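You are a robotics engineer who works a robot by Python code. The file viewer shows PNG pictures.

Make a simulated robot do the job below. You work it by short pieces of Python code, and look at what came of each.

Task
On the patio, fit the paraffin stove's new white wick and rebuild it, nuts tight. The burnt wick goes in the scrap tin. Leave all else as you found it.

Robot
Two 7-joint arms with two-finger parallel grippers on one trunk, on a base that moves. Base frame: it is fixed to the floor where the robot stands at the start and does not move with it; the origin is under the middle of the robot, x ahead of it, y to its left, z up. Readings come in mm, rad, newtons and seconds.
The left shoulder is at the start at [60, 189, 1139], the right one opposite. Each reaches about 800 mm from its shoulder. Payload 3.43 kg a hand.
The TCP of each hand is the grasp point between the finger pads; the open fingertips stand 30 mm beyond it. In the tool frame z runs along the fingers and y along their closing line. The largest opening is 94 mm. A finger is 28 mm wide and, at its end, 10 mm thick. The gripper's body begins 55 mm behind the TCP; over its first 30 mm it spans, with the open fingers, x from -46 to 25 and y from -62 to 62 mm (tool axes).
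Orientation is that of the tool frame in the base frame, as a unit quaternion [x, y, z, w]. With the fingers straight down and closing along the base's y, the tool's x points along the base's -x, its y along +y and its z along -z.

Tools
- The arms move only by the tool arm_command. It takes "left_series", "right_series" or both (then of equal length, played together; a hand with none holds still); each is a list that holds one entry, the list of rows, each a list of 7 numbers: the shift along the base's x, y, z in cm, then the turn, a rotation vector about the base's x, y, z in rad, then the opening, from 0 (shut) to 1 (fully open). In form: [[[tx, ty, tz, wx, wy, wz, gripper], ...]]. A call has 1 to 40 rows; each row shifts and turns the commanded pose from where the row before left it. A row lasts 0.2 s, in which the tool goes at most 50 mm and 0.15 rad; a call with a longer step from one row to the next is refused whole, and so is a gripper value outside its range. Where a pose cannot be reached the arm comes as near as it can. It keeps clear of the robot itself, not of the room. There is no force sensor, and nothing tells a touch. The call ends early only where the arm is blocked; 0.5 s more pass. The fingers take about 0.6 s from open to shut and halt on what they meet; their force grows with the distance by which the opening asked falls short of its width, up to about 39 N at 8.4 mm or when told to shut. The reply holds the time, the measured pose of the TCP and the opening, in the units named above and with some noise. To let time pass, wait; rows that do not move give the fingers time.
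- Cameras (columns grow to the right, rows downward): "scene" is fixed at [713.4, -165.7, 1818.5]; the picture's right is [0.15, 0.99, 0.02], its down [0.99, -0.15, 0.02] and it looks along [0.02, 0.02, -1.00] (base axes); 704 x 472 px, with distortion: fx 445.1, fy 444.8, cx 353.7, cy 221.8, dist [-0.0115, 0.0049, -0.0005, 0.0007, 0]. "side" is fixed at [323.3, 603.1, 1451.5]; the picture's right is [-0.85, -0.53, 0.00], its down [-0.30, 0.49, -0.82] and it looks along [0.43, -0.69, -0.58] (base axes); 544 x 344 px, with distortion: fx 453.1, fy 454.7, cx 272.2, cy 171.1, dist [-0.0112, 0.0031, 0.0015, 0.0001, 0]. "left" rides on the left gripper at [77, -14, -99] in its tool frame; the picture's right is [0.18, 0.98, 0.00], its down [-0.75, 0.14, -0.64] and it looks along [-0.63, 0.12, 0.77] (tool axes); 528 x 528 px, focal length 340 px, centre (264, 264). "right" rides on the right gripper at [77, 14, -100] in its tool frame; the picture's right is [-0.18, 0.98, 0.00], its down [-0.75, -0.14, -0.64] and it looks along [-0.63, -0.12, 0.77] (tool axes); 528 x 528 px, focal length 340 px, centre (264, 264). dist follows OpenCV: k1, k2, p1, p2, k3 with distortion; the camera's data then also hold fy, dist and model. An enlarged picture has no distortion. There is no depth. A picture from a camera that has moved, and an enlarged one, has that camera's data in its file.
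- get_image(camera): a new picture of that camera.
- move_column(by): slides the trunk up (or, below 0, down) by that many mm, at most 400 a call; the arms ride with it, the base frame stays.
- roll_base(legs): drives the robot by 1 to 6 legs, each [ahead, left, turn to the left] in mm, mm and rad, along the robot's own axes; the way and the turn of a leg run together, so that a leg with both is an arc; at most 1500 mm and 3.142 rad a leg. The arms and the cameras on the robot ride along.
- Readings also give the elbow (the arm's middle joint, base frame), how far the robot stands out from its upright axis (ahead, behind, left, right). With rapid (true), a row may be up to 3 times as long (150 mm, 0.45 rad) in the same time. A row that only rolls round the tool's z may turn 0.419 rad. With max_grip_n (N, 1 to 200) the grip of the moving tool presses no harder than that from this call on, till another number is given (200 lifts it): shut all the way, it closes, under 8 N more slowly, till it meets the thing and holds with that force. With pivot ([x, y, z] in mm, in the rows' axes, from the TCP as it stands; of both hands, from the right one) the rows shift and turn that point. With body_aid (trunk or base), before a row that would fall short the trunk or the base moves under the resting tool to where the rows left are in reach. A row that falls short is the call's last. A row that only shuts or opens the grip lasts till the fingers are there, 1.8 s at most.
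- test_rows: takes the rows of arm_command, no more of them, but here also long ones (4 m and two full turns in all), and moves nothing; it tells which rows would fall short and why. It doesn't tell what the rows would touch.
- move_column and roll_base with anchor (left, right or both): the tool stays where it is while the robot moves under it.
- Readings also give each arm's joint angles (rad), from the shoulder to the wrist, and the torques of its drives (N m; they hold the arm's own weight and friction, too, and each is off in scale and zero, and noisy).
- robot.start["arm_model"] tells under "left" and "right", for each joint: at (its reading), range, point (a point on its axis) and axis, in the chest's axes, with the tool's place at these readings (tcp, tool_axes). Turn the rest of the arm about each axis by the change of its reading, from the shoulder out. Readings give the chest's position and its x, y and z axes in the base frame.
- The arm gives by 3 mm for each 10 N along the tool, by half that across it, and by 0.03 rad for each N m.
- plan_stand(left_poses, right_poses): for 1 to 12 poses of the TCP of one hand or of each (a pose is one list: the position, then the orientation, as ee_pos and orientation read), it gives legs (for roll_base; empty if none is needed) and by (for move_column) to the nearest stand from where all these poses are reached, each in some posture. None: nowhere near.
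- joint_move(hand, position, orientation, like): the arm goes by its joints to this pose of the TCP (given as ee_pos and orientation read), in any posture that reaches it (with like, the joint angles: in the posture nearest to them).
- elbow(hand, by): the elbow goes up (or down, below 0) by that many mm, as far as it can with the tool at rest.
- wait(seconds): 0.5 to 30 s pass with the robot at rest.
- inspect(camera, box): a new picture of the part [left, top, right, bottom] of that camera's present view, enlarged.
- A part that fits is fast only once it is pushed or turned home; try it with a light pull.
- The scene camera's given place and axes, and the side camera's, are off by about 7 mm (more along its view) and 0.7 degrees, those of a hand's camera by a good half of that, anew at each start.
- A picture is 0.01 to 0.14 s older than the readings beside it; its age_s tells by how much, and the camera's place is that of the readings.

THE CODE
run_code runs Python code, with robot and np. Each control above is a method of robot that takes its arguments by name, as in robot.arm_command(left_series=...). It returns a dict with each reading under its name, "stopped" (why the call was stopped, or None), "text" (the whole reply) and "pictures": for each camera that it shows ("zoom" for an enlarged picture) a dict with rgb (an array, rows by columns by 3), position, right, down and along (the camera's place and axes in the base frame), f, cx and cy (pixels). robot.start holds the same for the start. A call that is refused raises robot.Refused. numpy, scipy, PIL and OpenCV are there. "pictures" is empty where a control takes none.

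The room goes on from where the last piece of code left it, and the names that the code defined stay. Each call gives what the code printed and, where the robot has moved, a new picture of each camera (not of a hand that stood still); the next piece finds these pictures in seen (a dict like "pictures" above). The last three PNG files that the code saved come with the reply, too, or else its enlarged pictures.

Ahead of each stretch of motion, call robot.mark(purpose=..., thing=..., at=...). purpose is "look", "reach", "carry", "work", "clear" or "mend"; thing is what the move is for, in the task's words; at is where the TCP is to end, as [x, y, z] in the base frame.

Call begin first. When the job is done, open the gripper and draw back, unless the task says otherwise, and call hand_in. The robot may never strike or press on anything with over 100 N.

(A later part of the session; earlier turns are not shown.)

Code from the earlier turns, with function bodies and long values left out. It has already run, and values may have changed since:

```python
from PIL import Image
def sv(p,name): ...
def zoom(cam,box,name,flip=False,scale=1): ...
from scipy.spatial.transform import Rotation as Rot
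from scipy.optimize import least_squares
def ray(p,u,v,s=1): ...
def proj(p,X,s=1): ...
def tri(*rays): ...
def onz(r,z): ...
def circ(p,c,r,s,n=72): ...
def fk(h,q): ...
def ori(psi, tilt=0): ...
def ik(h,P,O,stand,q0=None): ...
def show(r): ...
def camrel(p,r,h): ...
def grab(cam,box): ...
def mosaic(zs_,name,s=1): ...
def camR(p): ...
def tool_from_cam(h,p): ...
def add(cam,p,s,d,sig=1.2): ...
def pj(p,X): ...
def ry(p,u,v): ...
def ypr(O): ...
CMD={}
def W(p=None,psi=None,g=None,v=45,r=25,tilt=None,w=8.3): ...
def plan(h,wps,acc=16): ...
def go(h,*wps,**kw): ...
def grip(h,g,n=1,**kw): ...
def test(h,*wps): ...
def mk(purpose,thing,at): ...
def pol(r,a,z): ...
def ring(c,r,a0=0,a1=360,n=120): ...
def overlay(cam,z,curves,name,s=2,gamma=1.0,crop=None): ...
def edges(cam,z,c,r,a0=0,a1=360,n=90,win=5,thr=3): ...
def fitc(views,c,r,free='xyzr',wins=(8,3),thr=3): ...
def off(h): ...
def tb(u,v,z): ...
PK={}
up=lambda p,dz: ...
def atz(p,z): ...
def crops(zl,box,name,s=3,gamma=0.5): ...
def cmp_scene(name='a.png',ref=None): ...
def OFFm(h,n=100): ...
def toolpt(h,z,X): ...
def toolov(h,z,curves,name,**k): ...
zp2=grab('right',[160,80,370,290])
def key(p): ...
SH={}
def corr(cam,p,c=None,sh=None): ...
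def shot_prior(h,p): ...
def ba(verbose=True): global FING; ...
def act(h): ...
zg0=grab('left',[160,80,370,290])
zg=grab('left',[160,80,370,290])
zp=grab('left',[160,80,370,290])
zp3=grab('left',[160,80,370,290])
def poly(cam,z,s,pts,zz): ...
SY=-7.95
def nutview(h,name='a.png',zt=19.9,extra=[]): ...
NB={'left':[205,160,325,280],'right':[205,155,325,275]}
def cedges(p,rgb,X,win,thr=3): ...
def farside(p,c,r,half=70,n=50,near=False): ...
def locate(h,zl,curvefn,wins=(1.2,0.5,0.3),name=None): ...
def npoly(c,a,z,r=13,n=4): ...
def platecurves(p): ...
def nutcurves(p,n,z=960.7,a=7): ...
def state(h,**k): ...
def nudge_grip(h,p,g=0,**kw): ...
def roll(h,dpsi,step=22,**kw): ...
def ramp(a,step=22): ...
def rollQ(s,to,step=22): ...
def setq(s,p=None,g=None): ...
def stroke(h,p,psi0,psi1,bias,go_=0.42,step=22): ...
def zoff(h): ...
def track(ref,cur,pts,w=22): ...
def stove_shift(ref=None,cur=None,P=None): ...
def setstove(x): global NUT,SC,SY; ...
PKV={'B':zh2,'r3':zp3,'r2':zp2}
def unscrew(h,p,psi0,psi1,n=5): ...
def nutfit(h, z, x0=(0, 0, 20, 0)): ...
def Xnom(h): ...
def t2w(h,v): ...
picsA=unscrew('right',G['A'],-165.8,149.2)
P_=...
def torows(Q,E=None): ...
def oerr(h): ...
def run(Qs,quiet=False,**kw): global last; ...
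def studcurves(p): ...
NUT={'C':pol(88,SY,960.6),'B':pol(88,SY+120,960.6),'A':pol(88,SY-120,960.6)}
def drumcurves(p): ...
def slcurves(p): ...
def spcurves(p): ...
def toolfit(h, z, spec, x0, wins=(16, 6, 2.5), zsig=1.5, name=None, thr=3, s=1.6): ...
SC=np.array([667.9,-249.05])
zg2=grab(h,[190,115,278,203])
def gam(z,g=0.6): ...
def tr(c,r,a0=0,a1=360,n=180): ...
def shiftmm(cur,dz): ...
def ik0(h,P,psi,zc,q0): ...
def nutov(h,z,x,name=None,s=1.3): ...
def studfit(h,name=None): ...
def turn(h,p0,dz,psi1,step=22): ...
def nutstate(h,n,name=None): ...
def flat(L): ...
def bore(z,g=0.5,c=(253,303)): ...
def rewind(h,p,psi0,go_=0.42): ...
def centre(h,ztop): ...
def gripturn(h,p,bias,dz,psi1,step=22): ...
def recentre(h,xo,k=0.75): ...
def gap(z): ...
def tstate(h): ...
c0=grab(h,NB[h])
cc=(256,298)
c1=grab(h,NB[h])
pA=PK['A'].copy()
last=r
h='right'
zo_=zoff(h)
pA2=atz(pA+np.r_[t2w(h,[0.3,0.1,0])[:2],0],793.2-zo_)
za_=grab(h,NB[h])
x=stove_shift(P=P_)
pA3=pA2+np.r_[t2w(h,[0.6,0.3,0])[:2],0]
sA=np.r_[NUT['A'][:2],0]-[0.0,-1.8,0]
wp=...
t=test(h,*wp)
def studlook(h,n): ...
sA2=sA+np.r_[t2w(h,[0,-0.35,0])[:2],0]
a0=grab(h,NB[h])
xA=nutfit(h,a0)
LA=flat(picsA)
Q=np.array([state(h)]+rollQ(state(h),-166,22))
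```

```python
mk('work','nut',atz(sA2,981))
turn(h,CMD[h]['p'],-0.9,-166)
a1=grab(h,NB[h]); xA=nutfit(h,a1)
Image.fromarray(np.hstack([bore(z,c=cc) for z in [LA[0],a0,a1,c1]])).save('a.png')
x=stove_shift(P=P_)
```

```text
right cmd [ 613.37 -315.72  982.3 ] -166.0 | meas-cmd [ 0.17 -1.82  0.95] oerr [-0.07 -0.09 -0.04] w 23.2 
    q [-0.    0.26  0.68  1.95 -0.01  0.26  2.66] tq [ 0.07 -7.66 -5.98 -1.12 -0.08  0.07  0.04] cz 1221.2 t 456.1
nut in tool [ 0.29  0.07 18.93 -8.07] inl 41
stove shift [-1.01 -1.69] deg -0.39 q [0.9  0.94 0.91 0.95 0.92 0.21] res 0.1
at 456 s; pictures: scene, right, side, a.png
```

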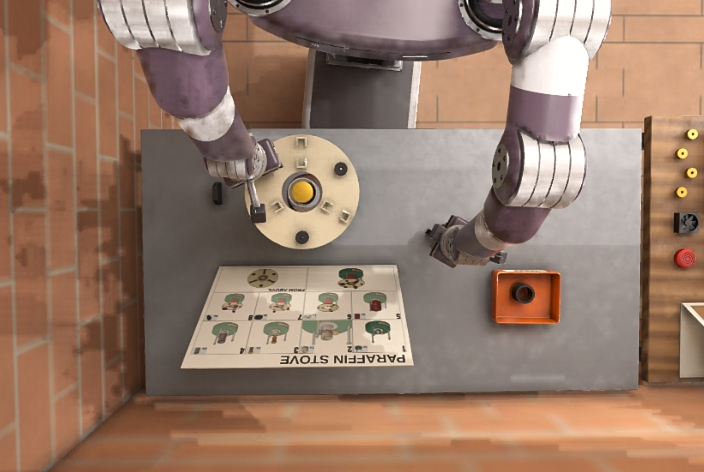

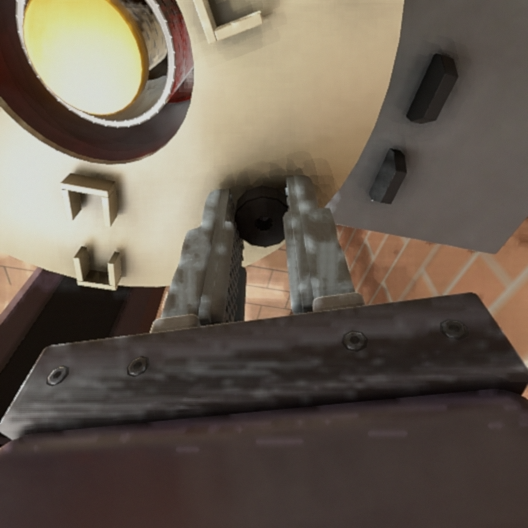

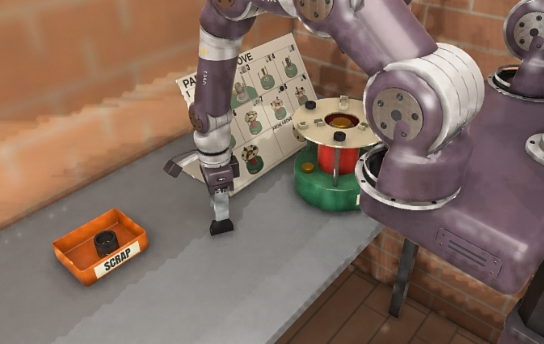

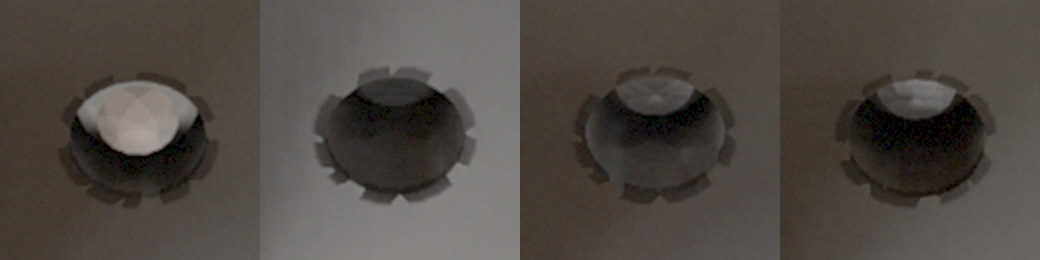

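```python
cA=CMD[h]['p'].copy(); ztop=964.4; As=[a1]; zc_off=-1.3
for k in range(2):
    cA=atz(cA,ztop+19.5-zc_off)
    rewind(h,cA,149); zc_off=0.5*(zc_off+zoff(h))
    zo,xo=centre(h,ztop)
    assert np.hypot(*xo[:2])<2.2 and last['right_joint angles'][5]>0.17
    cA=recentre(h,xo,0.7)
    gripturn(h,cA,-0.8,-0.9,-166)
    As.append(grab(h,NB[h])); ztop-=0.875
Image.fromarray(np.hstack([bore(z,c=cc) for z in [LA[0]]+As])).save('a.png')
x=stove_shift(P=P_)
```

```text
right cmd [ 613.37 -315.72  985.2 ] 149.0 | meas-cmd [ 0.41 -3.58 -1.71] oerr [-0.19 -0.07  0.3 ] w 38.8 
    q [-0.    0.26  0.68  1.94 -0.01  0.26 -2.83] tq [-0.01 -8.3  -7.27 -2.19 -0.02 -0.03  0.03] cz 1221.1 t 460.9
nut in tool [-0.11  0.25 18.63  6.79] inl 47
  z by arm 19.09 -> xy -0.26 0.25 ang 6.8
right cmd [ 613.37 -315.72  983.5 ] -166.0 | meas-cmd [-0.89 -2.1  -0.92] oerr [-0.16 -0.21  0.44] w 23.2 
    q [-0.01  0.26  0.68  1.94 -0.01  0.26  2.68] tq [ 0.09 -7.58 -5.78 -1.14 -0.05  0.32  0.08] cz 1221.2 t 465.1
right cmd [ 613.13 -315.77  984.53] 149.0 | meas-cmd [-1.05 -2.82 -1.99] oerr [-0.11 -0.05  0.12] w 38.9 
    q [-0.    0.26  0.69  1.94 -0.01  0.26 -2.84] tq [-0.12 -8.44 -7.62 -2.04 -0.01  0.09  0.05] cz 1221.1 t 469.4
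nut in tool [ 0.3  -0.18 18.14 22.48] inl 48
  z by arm 19.02 -> xy 0.02 -0.18 ang -7.5
right cmd [ 613.13 -315.77  982.83] -166.0 | meas-cmd [-0.48 -2.89 -1.2 ] oerr [-0.15 -0.29  0.42] w 23.3 
    q [-0.    0.26  0.68  1.94 -0.01  0.26  2.67] tq [ 0.04 -7.27 -5.87 -1.04  0.    0.41  0.07] cz 1221.2 t 473.7
stove shift [-1.08 -1.67] deg -0.37 q [0.9  0.95 0.91 0.93 0.91 0.23] res 0.12
at 474 s; pictures: scene, side, a.png
```

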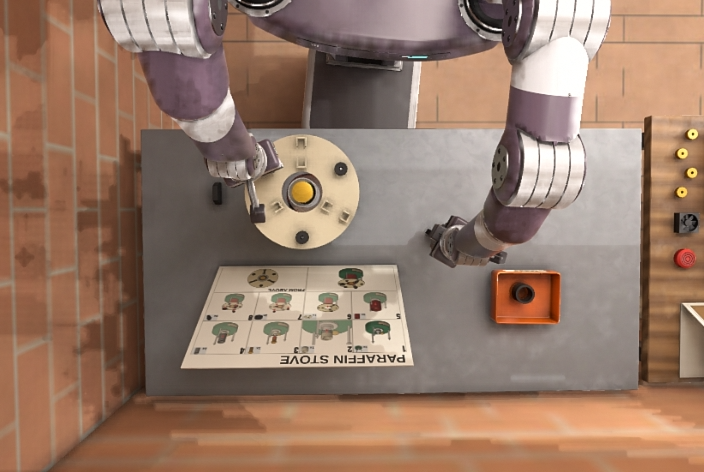

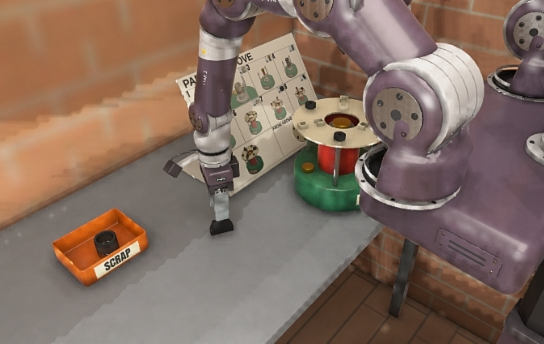

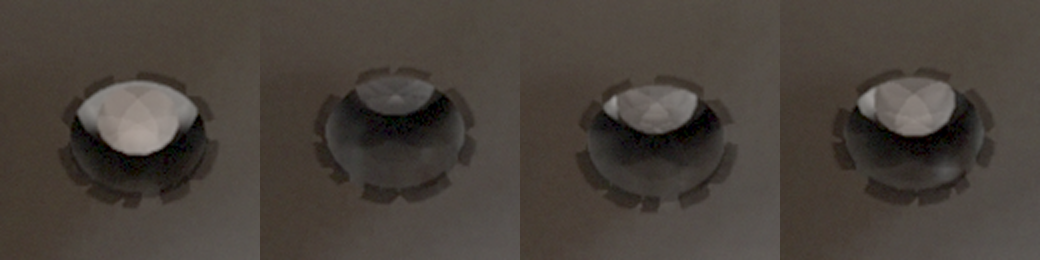

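```python
cA=atz(cA,ztop+19.7-zc_off)
rewind(h,cA,149); zc_off=0.5*(zc_off+zoff(h))
zo,xo=centre(h,ztop); assert np.hypot(*xo[:2])<2.2
cA=recentre(h,xo,0.7)
gripturn(h,cA,-0.8,-0.9,-166); As.append(grab(h,NB[h])); ztop-=0.875
assert abs(last['right_joint torques'][6])<0.2
cA=atz(cA,ztop+19.7-zc_off)
rewind(h,cA,104)
zo,xo=centre(h,ztop); assert np.hypot(*xo[:2])<2.2
cA=recentre(h,xo,0.7)
gripturn(h,cA,-0.6,-0.5,-111,step=20)
a5,xa5,sa5=tstate(h); As.append(a5)
Image.fromarray(np.hstack([bore(z,c=cc) for z in [LA[0]]+As[-3:]])).save('a.png')
```

```text
right cmd [ 613.2  -315.67  984.1 ] 149.0 | meas-cmd [-0.72 -2.87 -2.37] oerr [-0.29 -0.1   0.08] w 39.1 
    q [-0.    0.26  0.68  1.94 -0.01  0.26 -2.83] tq [ 0.71 -8.36 -7.43 -2.25  0.06  0.02  0.04] cz 1221.1 t 477.9
nut in tool [ 0.21 -0.11 18.72  7.42] inl 46
  z by arm 19.08 -> xy 0.09 -0.11 ang 7.4
right cmd [ 613.2  -315.67  982.4 ] -166.0 | meas-cmd [-0.05 -2.48 -1.08] oerr [-0.21 -0.16  0.38] w 23.0 
    q [-0.    0.27  0.68  1.95 -0.02  0.25  2.68] tq [ 0.07 -7.76 -6.09 -1.96  0.08 -0.05  0.05] cz 1221.2 t 482.1
right cmd [ 613.3  -315.63  983.53] 104.0 | meas-cmd [-0.   -3.05 -3.12] oerr [-0.27 -0.23  0.02] w 39.1 
    q [ 0.    0.27  0.68  1.94  0.01  0.26 -2.07] tq [ 0.21 -8.56 -7.25 -2.05  0.03 -0.05  0.06] cz 1221.1 t 485.9
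nut in tool [-0.25  0.47 18.6   8.32] inl 46
  z by arm 18.63 -> xy -0.26 0.47 ang 8.3
right cmd [ 612.94 -315.54  982.43] -111.0 | meas-cmd [ 0.08 -2.52 -2.  ] oerr [-0.11 -0.09 -0.48] w 23.3 
    q [-0.    0.26  0.69  1.94 -0.01  0.25  1.69] tq [ 0.57 -8.76 -7.32 -1.76  0.46  0.14  0.44] cz 1221.1 t 489.5
nut in tool [-0.13  0.01 18.53  6.01] inl 42
stove shift [-1.19 -1.73] deg -0.3 q [0.94 0.95 0.91 0.94 0.91 0.91] res 0.06
   psi -111.0 tq7 0.44 oerr [-0.11 -0.09 -0.48] w 23.3 ang 6.0 gap 42.0
at 489 s; pictures: scene, right, side, a.png
```

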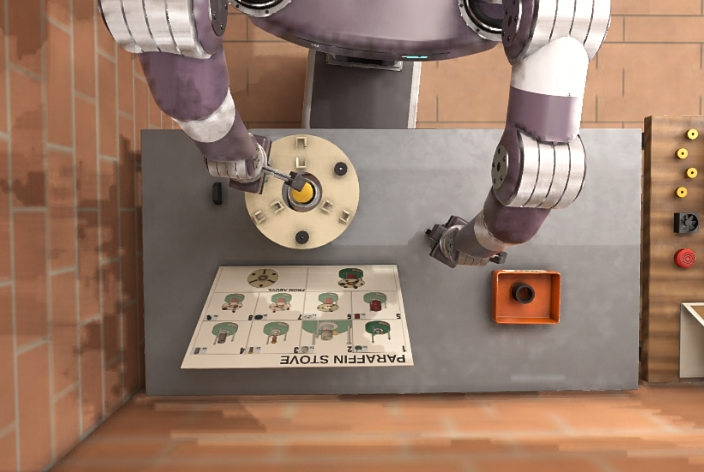

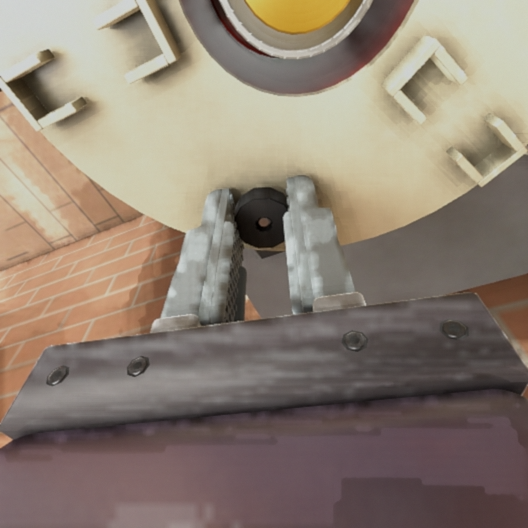

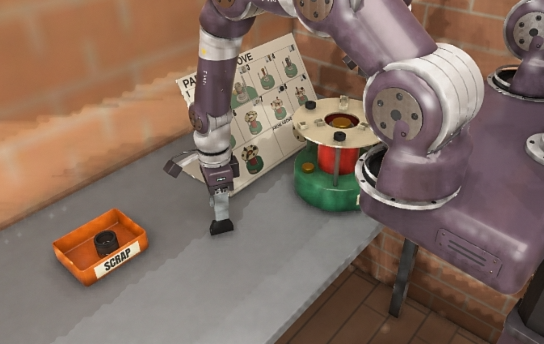

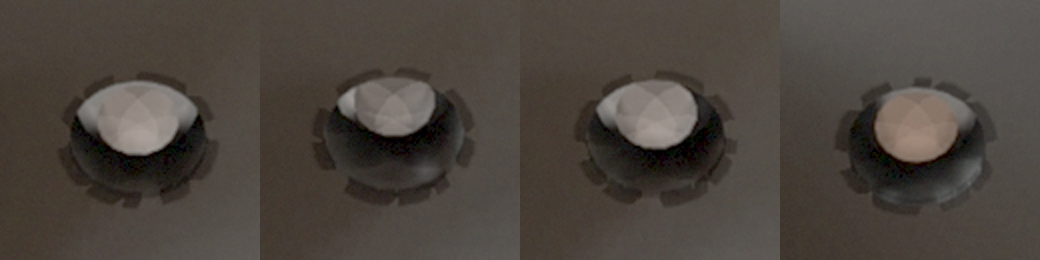

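```python
turn(h,CMD[h]['p'],0,-129,step=10)
a6,xa6,sa6=tstate(h); As.append(a6)
Image.fromarray(np.hstack([bore(z,c=cc) for z in [LA[0]]+As[-2:]])).save('a.png')
```

```text
right cmd [ 612.94 -315.54  982.43] -129.0 | meas-cmd [ 0.63 -2.77 -1.94] oerr [ 0.09 -0.17 -0.5 ] w 23.6 
    q [-0.    0.26  0.69  1.94 -0.01  0.25  2.  ] tq [ 0.48 -8.61 -7.18 -1.77  0.55  0.2   0.57] cz 1221.1 t 490.6
nut in tool [-0.29  0.02 18.63  0.79] inl 40
stove shift [-1.18 -1.73] deg -0.29 q [0.94 0.92 0.91 0.94 0.77 0.92] res 0.07
   psi -129.0 tq7 0.57 oerr [ 0.09 -0.17 -0.5 ] w 23.6 ang 0.8 gap 53.9
at 491 s; pictures: scene, right, side, a.png
```

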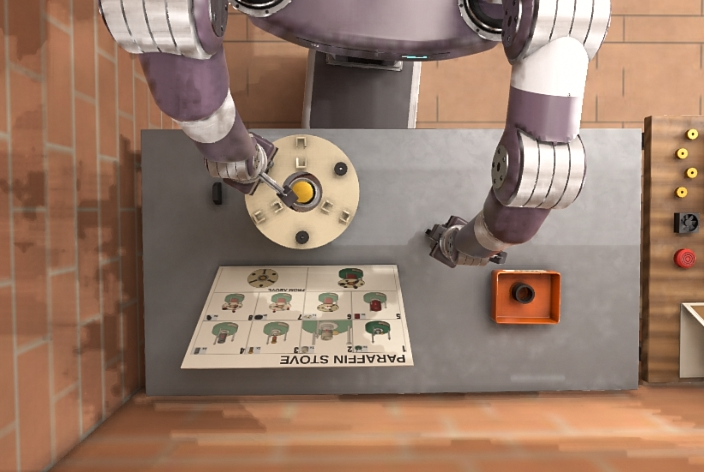

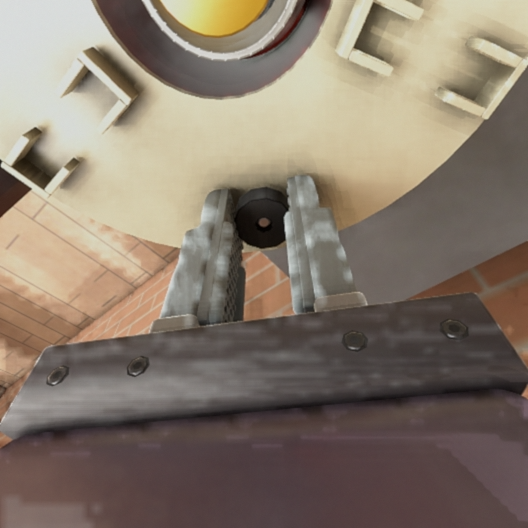

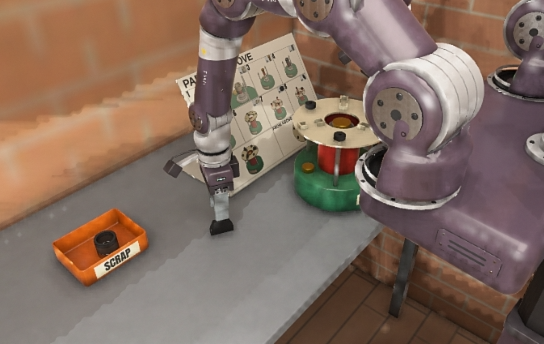

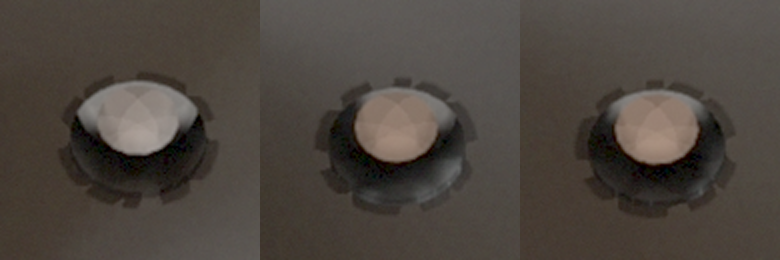

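```python
pr_=CMD[h]['p'].copy(); p1=PK['r1'].copy()
mk('clear','nut',atz(pr_,1020))
grip(h,0.40,quiet=True)
wp=[W(atz(pr_,1020),psi=-120,v=25,r=15),W(atz(p1,1000),psi=-50,r=45),W(atz(p1,838),psi=-8.2,v=35)]
t=test(h,*wp); print(t); assert 'every row' in t
mk('reach','pan rest',atz(p1,838))
go(h,*wp)
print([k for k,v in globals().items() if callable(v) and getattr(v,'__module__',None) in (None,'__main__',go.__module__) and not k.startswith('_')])
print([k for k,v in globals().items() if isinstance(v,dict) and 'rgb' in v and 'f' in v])
```

```text
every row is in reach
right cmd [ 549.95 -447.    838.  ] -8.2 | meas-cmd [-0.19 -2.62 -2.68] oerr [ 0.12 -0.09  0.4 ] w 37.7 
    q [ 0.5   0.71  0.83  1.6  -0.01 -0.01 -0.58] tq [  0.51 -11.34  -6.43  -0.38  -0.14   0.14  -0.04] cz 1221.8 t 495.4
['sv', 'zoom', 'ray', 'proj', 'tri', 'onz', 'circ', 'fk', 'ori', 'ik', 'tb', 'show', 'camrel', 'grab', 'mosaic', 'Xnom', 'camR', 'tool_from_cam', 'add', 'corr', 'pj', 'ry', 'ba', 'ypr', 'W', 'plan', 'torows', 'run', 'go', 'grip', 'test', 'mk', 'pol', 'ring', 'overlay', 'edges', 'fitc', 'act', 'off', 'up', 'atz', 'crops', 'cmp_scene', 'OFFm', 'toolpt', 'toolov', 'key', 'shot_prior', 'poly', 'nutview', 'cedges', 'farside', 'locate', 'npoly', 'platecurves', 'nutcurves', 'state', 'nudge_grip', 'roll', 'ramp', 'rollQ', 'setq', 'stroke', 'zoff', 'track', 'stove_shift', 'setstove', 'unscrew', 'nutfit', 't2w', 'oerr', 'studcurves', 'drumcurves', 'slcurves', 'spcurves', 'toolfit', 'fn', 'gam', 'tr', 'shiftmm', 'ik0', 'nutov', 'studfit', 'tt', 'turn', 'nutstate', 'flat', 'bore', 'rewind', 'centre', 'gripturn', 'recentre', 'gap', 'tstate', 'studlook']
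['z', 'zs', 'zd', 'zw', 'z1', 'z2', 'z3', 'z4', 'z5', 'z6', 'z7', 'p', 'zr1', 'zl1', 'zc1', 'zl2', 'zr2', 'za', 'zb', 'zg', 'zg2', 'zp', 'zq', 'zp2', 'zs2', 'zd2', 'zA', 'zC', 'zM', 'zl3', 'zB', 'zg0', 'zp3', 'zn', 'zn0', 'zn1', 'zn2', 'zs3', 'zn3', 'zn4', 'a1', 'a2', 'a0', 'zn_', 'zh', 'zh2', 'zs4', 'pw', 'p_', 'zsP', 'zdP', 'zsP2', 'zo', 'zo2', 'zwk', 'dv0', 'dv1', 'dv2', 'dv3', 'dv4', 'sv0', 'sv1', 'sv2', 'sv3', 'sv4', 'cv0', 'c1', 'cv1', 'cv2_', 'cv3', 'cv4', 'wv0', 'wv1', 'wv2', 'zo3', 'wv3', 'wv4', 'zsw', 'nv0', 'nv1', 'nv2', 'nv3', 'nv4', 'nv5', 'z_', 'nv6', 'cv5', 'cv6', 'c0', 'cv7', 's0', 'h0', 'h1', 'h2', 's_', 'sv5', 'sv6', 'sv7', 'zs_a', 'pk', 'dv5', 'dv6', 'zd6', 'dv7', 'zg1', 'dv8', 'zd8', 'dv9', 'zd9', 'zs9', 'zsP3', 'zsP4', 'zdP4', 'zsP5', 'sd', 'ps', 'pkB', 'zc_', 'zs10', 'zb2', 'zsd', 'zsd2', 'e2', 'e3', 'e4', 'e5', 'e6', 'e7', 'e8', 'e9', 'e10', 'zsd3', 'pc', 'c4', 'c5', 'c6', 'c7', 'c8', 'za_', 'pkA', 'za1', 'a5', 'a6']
at 495 s; pictures: scene, right, side
```

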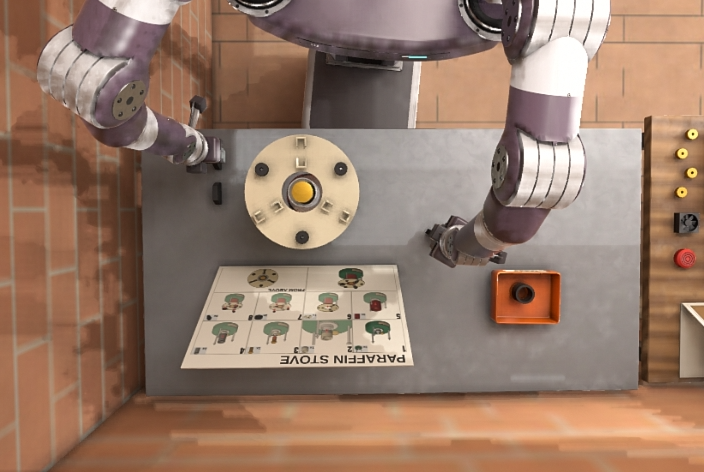

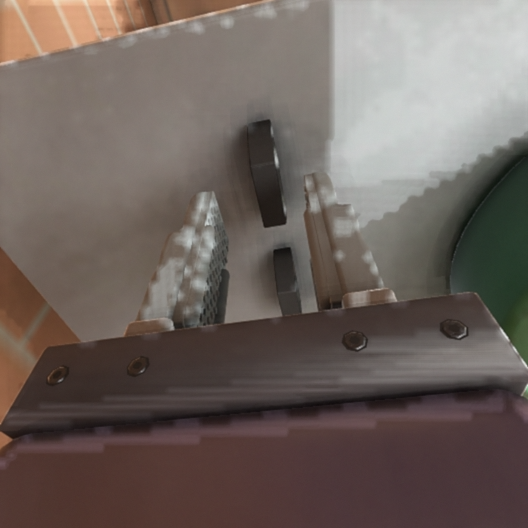

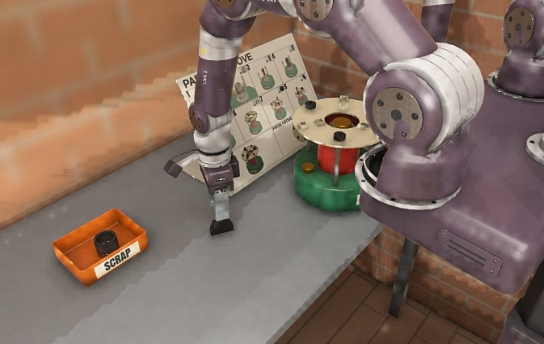

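```python
rr0=grab('right',[200,110,330,240]); rl0=grab('left',[200,105,330,235])
mosaic([gam(rr0,0.55),gam(rl0,0.55)],'a.png',s=1.5)
zsr=grab('side',[195,205,251,241]); mosaic([gam(zsr,0.5)],'b.png',s=1.5)
L=[zg,zg2,zp,zp2,zg0,zp3]+flat([PKV['r2']])[:1]+flat([PKV['r3']])[:1]
print([(round(z['f']),z['rgb'].shape,z['position'].round(0)) for z in L])
L=[gam(z,0.6) for z in L if z['rgb'].shape[0]==528]
ims=[z['rgb'] for z in L]
while len(ims)%4: ims.append(ims[0]*0)
Image.fromarray(np.vstack([np.hstack(ims[i:i+4]) for i in range(0,len(ims),4)])).resize((1584,396*len(ims)//4)).save('c.png')
```

```text
[(854, (528, 528, 3), array([ 753., -118., 1097.])), (2038, (528, 528, 3), array([ 596., -206., 1066.])), (854, (528, 528, 3), array([847., 103., 908.])), (854, (528, 528, 3), array([ 555., -435.,  908.])), (854, (528, 528, 3), array([ 753., -118., 1097.])), (854, (528, 528, 3), array([847., 103., 910.])), (854, (528, 528, 3), array([ 555., -435.,  908.])), (854, (528, 528, 3), array([847., 103., 910.]))]
at 495 s; pictures: a.png, b.png, c.png
```

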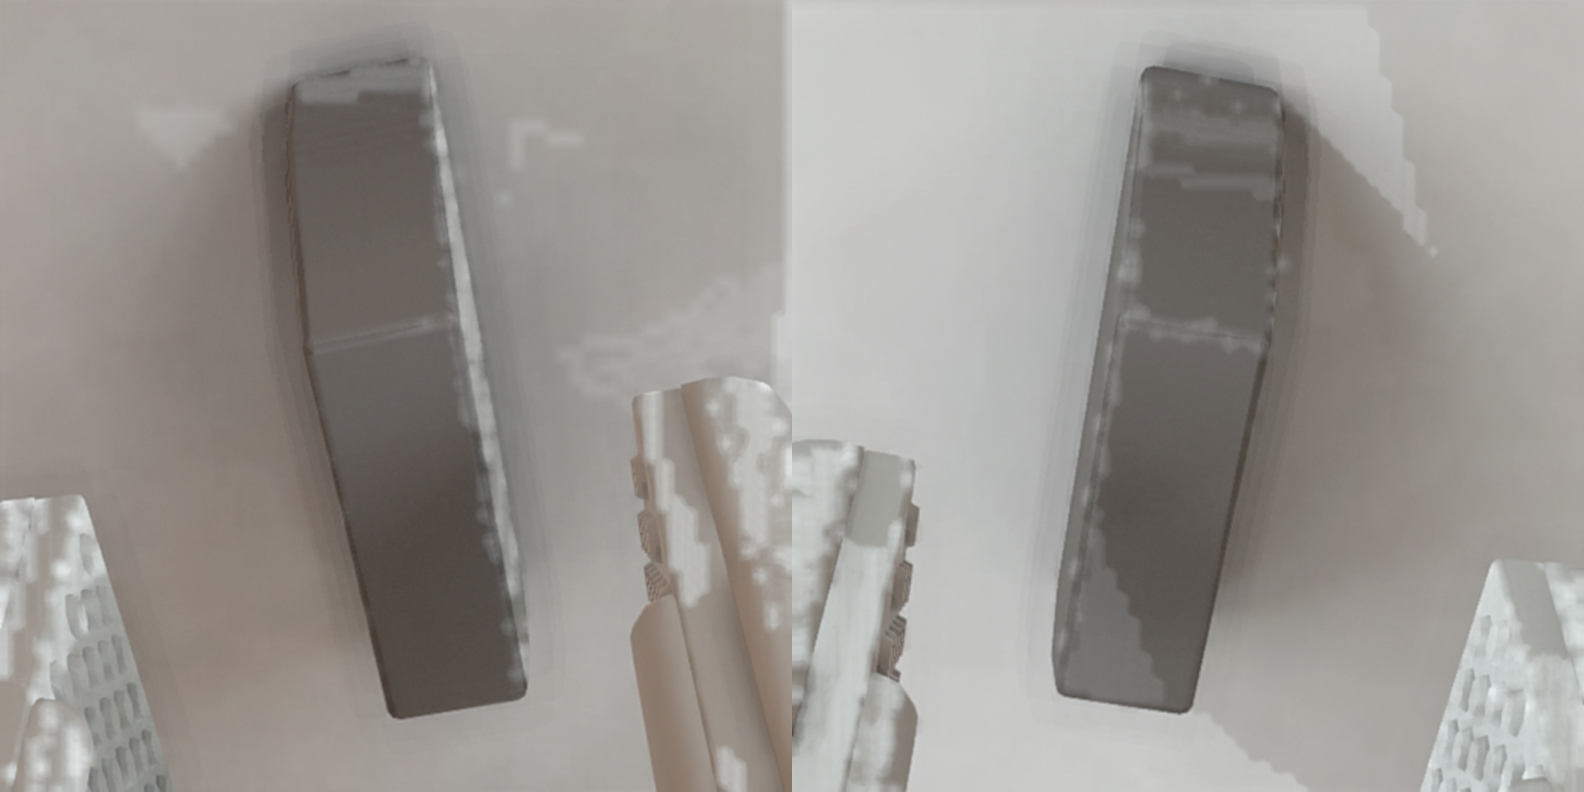

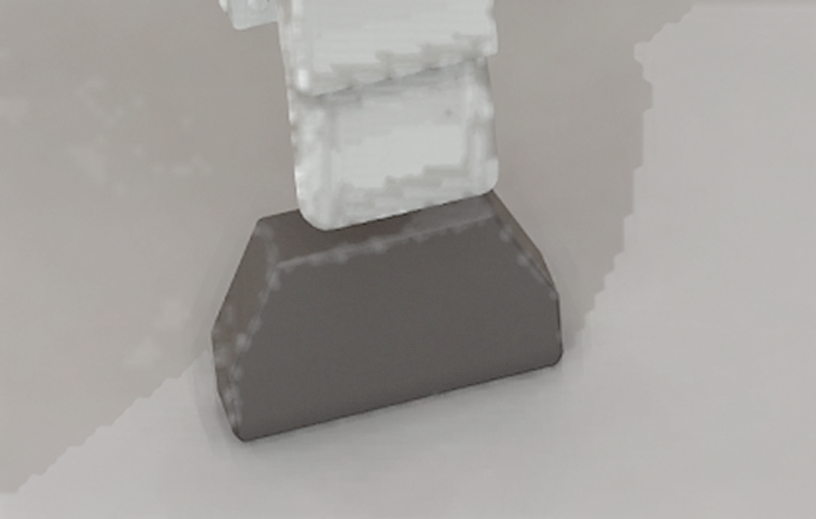

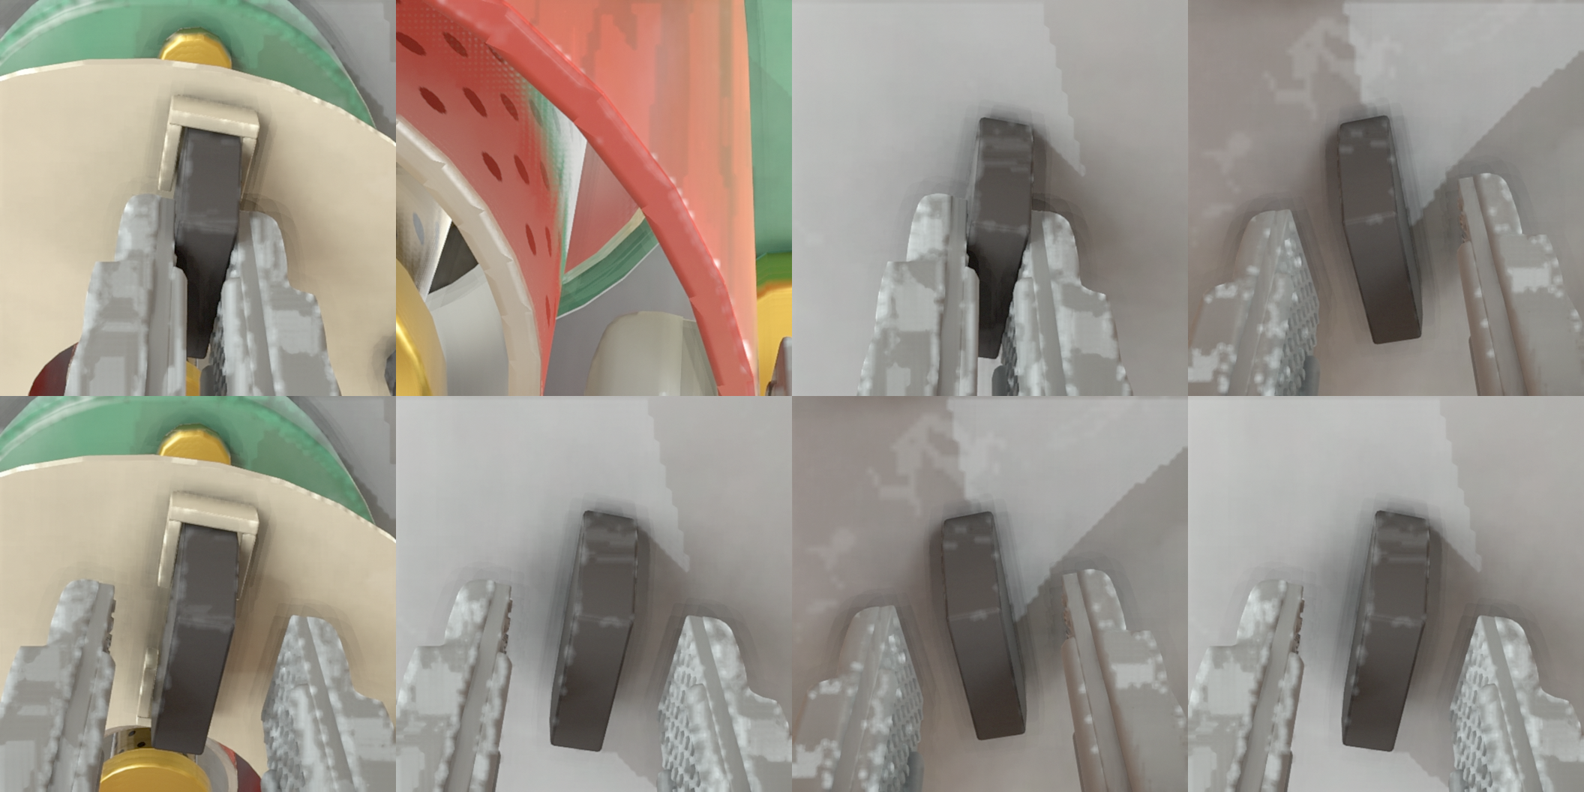

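```python
ps=corr('side',zsr); a=np.radians(-128.2); ex=np.array([np.cos(a),np.sin(a),0]); ny=np.array([np.sin(a),-np.cos(a),0])
c3=np.array([812.5,34.3,0]); 
if ny@(ps['position']-c3)<0: ny=-ny
for uv in [(238,443),(565,363),(560,295),(493,217),(275,268),(234,372)]:
    o,dv=ry(ps,uv[0]/1.5,uv[1]/1.5); X=o+dv*((c3+6*ny-o)@ny)/(dv@ny); print(uv,round((X-c3)@ex,1),round(X[2],1))
x=stove_shift(P=P_); setstove(x); print(SC,SY)
zpk=grab('scene',[281,131,323,173]); mosaic([zpk],'a.png',s=2)
print(zpk['rgb'].shape,zpk['f'])
```

```text
(238, 443) -23.9 757.3
(565, 363) 27.8 757.3
(560, 295) 27.8 771.4
(493, 217) 18.3 790.2
(275, 268) -15.4 790.3
(234, 372) -23.3 771.7
stove shift [-1.2  -1.73] deg -0.3 q [0.94 0.92 0.91 0.94 0.92 0.92] res 0.09
[ 667.15 -248.58] -8.25240167588653
(474, 704, 3) 5007.6
at 495 s; pictures: a.png
```

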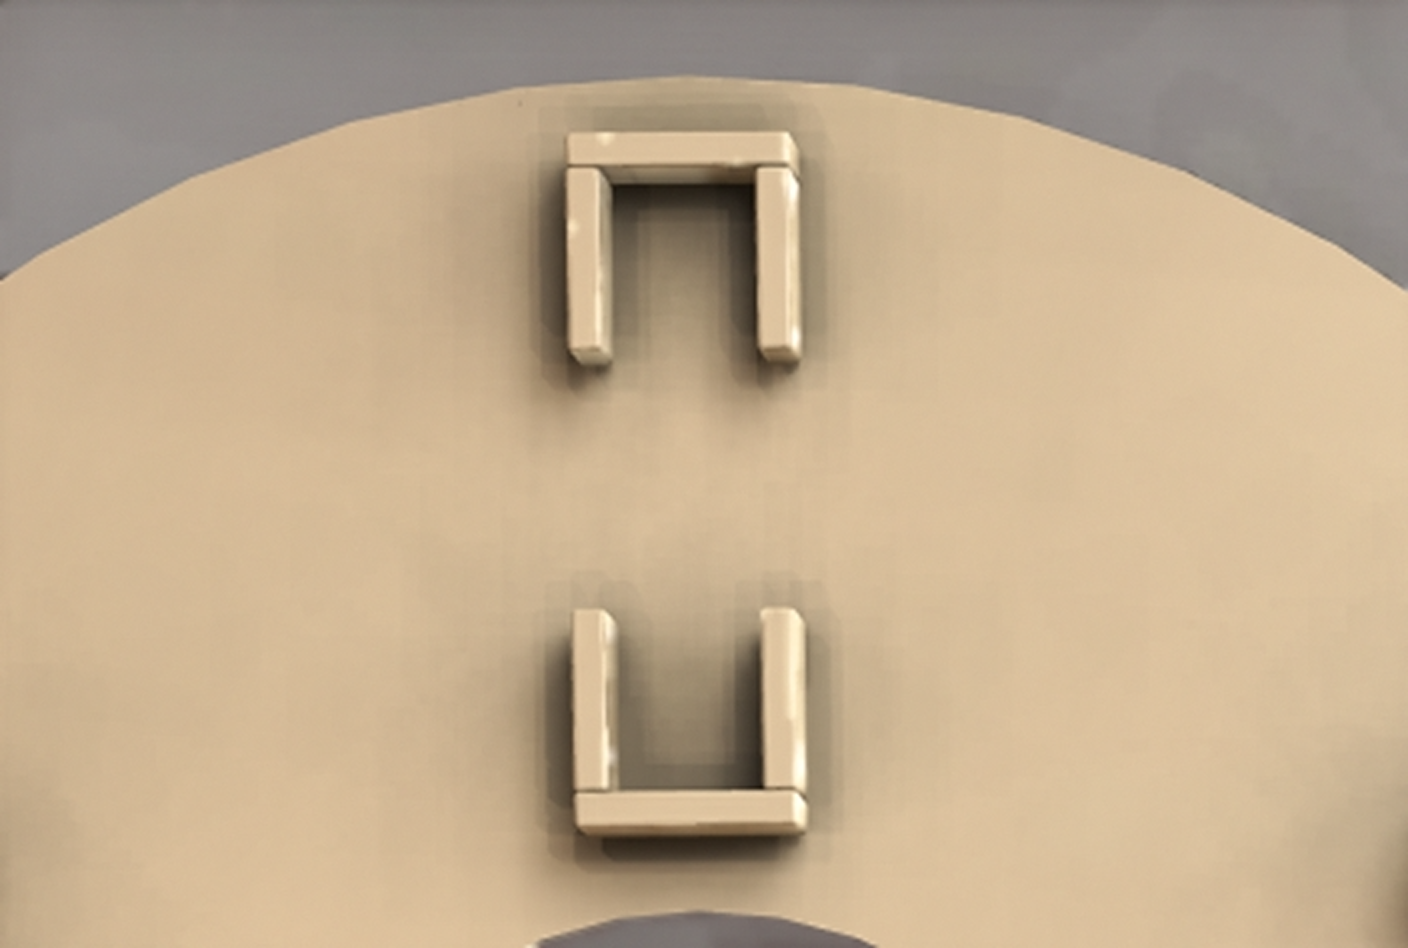

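```python
def line(a,b,n=12): return np.array(a,float)+(np.array(b,float)-np.array(a,float))*np.linspace(.12,.88,n)[:,None]
def modelfit(h,z,segs,x0,zsig=1.0,wins=(14,6,3),name=None,yawsig=3,thr=2,s=1.4):
    P,O=tool_from_cam(h,z); p=corr(h,z,sh=np.zeros(6)); x=np.array(x0,float)
    place=lambda x,L:P+(Rot.from_euler('z',x[3],degrees=True).apply(L)+x[:3])@O.T
    for win in wins:
        E=[];Ls=[]
        for L in segs:
            X=place(x,L); e=cedges(p,z['rgb'],X,win,thr)
            if len(e): E.append(e); Ls.append(L[[int(np.argmin(np.linalg.norm(X-q[:3],axis=1))) for q in e]])
        E=np.vstack(E); Ls=np.vstack(Ls)
        f=lambda y:np.r_[np.sum((pj(p,place(y,Ls))-E[:,3:5])*E[:,5:7],1),(y[2]-x0[2])/zsig*3,(y[3]-x0[3])/yawsig*3]
        r=least_squares(f,x,loss='cauchy',f_scale=1); x=r.x
    print(h,'in tool',x,'n',len(E),'med px',np.median(np.abs(r.fun)).round(2))
    SH.pop(key(z),None)
    im=overlay(h,z,[place(x,L) for L in segs],name,s=s,gamma=0.55)
    return x,im
def restsegs(h,held=False):
    sy=1 if h=='left' else -1   # side whose top edge is a silhouette
    S=[line([-17,-6,.3],[-17,6,.3]),line([26,-6,33.3],[26,6,33.3]),line([26,-6,33],[26,-6,19.6],6),line([26,6,33],[26,6,19.6],6),line([26,6*sy,19.6],[17,6*sy,0],8)]
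    if not held: S+=[line([-17,6*sy,.3],[17,6*sy,.3],14),line([26,-6*sy,33.3],[-10,-6*sy,33.3],14)]
    return S
xr,i1=modelfit('right',rr0,restsegs('right'),[0,1,835.3-792.6,0])
xl,i2=modelfit('left',rl0,restsegs('left'),[0,0,847-792.6,0])
Image.fromarray(np.hstack([i1,i2])).save('a.png')
xg,i3=modelfit('left',zg0,restsegs('left'),[0,0,16,0],zsig=3,wins=(8,4,2))
xg1,i4=modelfit('left',zg,restsegs('left',True),[0,0,16,0],zsig=3,wins=(8,4,2))
Image.fromarray(np.hstack([i3,i4])).save('b.png')
pz=corr('scene',zpk); print(onz(ry(pz,341,239),955.2),pol(75.5,SY+180,955.2))
```

```text
right in tool [-0.91  1.23 42.89  2.58] n 54 med px 1.03
left in tool [-1.79 -1.09 55.35 -0.14] n 70 med px 0.26
left in tool [ 0.58 -0.98 13.62 -0.19] n 57 med px 0.22
left in tool [ 0.48 -0.07 13.96 -0.01] n 33 med px 0.29
[ 591.18 -237.94  955.2 ] [ 592.43 -237.75  955.2 ]
at 495 s; pictures: a.png, b.png
```

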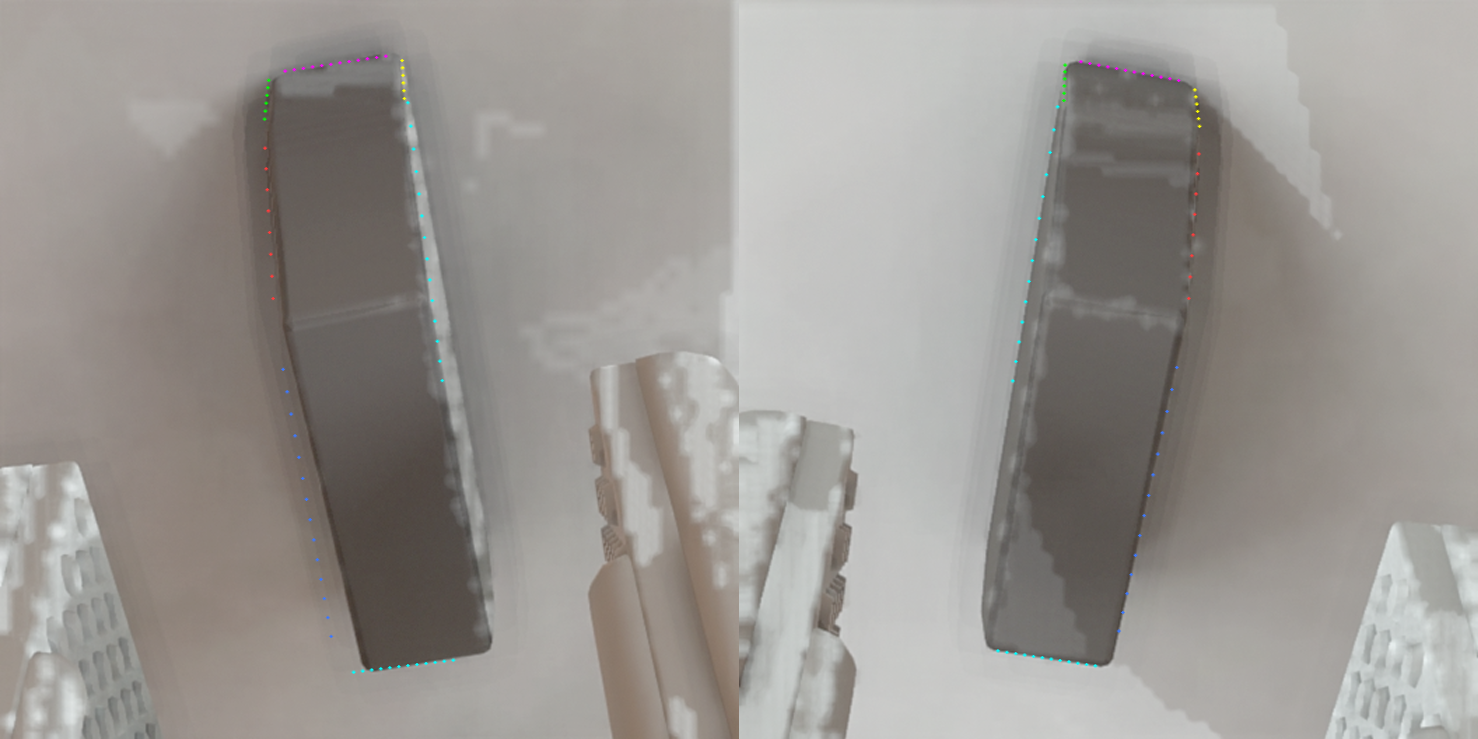

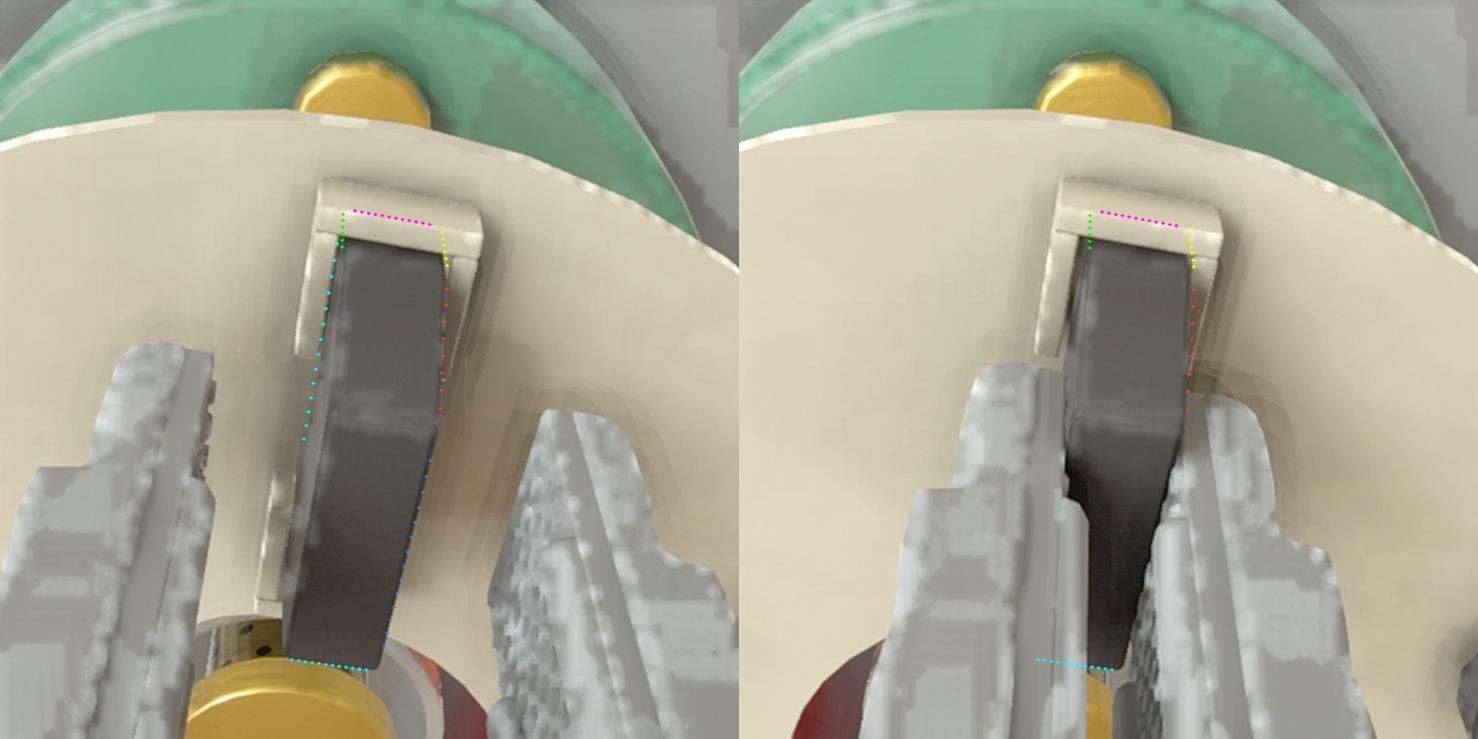

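```python
xr,i1=modelfit('right',rr0,restsegs('right'),[-0.9,2.7,42.7,0],wins=(7,4,2.5))
pr1=CMD['right']['p']+np.r_[t2w('right',[xr[0],xr[1],0])[:2],-(xr[2]-15.5)]
pl3=CMD['left']['p']+np.r_[t2w('left',[xl[0],xl[1],0])[:2],-(xl[2]-15.8)]
print(pr1,pl3)
assert abs(xr[3])<1.5 and 1.5<xr[1]<3.5
QL=plan('left',[W(up(pl3,22),v=12,r=3),W(pl3,v=10)]); QR=plan('right',[W(up(pr1,20),v=8,r=3),W(pr1,v=10)])
mk('reach','pan rest',pr1)
run({'left':QL,'right':QR})
RB={'right':[185,125,345,285],'left':[185,130,345,290]}
rr1=grab('right',RB['right']); rl1=grab('left',RB['left'])
xr,i2=modelfit('right',rr1,restsegs('right'),[0,0,15.5,0],wins=(8,4,2.5)); xl,i3=modelfit('left',rl1,restsegs('left'),[0,0,15.5,0],wins=(8,4,2.5))
Image.fromarray(np.hstack([i2,i3])).save('a.png')
```

```text
right in tool [-0.91  2.69 42.86 -0.59] n 63 med px 0.3
[ 551.23 -444.47  810.64] [808.68  33.4  810.45]
left cmd [808.68  33.4  810.45] -128.2 | meas-cmd [ 1.52 -1.16 -1.96] oerr [0.1  0.11 0.  ] w 37.6 
    q [ 0.03  1.02  0.58  1.28 -0.01  0.27 -2.01] tq [ -0.19 -16.28  -6.63  -1.29   0.14  -0.07   0.1 ] cz 1222.2 t 496.9
right cmd [ 551.23 -444.47  810.64] -8.2 | meas-cmd [-1.08 -2.49 -3.28] oerr [ 0.11 -0.06  0.44] w 37.7 
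    q [ 0.49  0.88  0.71  1.62  0.   -0.07 -0.59] tq [  0.04 -11.31  -5.77  -0.08   0.06   0.09  -0.02] cz 1222.2 t 496.9
right in tool [-0.72  0.22 15.37 -0.47] n 66 med px 0.24
left in tool [ 0.26 -0.88 15.71 -0.27] n 69 med px 0.24
at 497 s; pictures: scene, right, left, side, a.png
```

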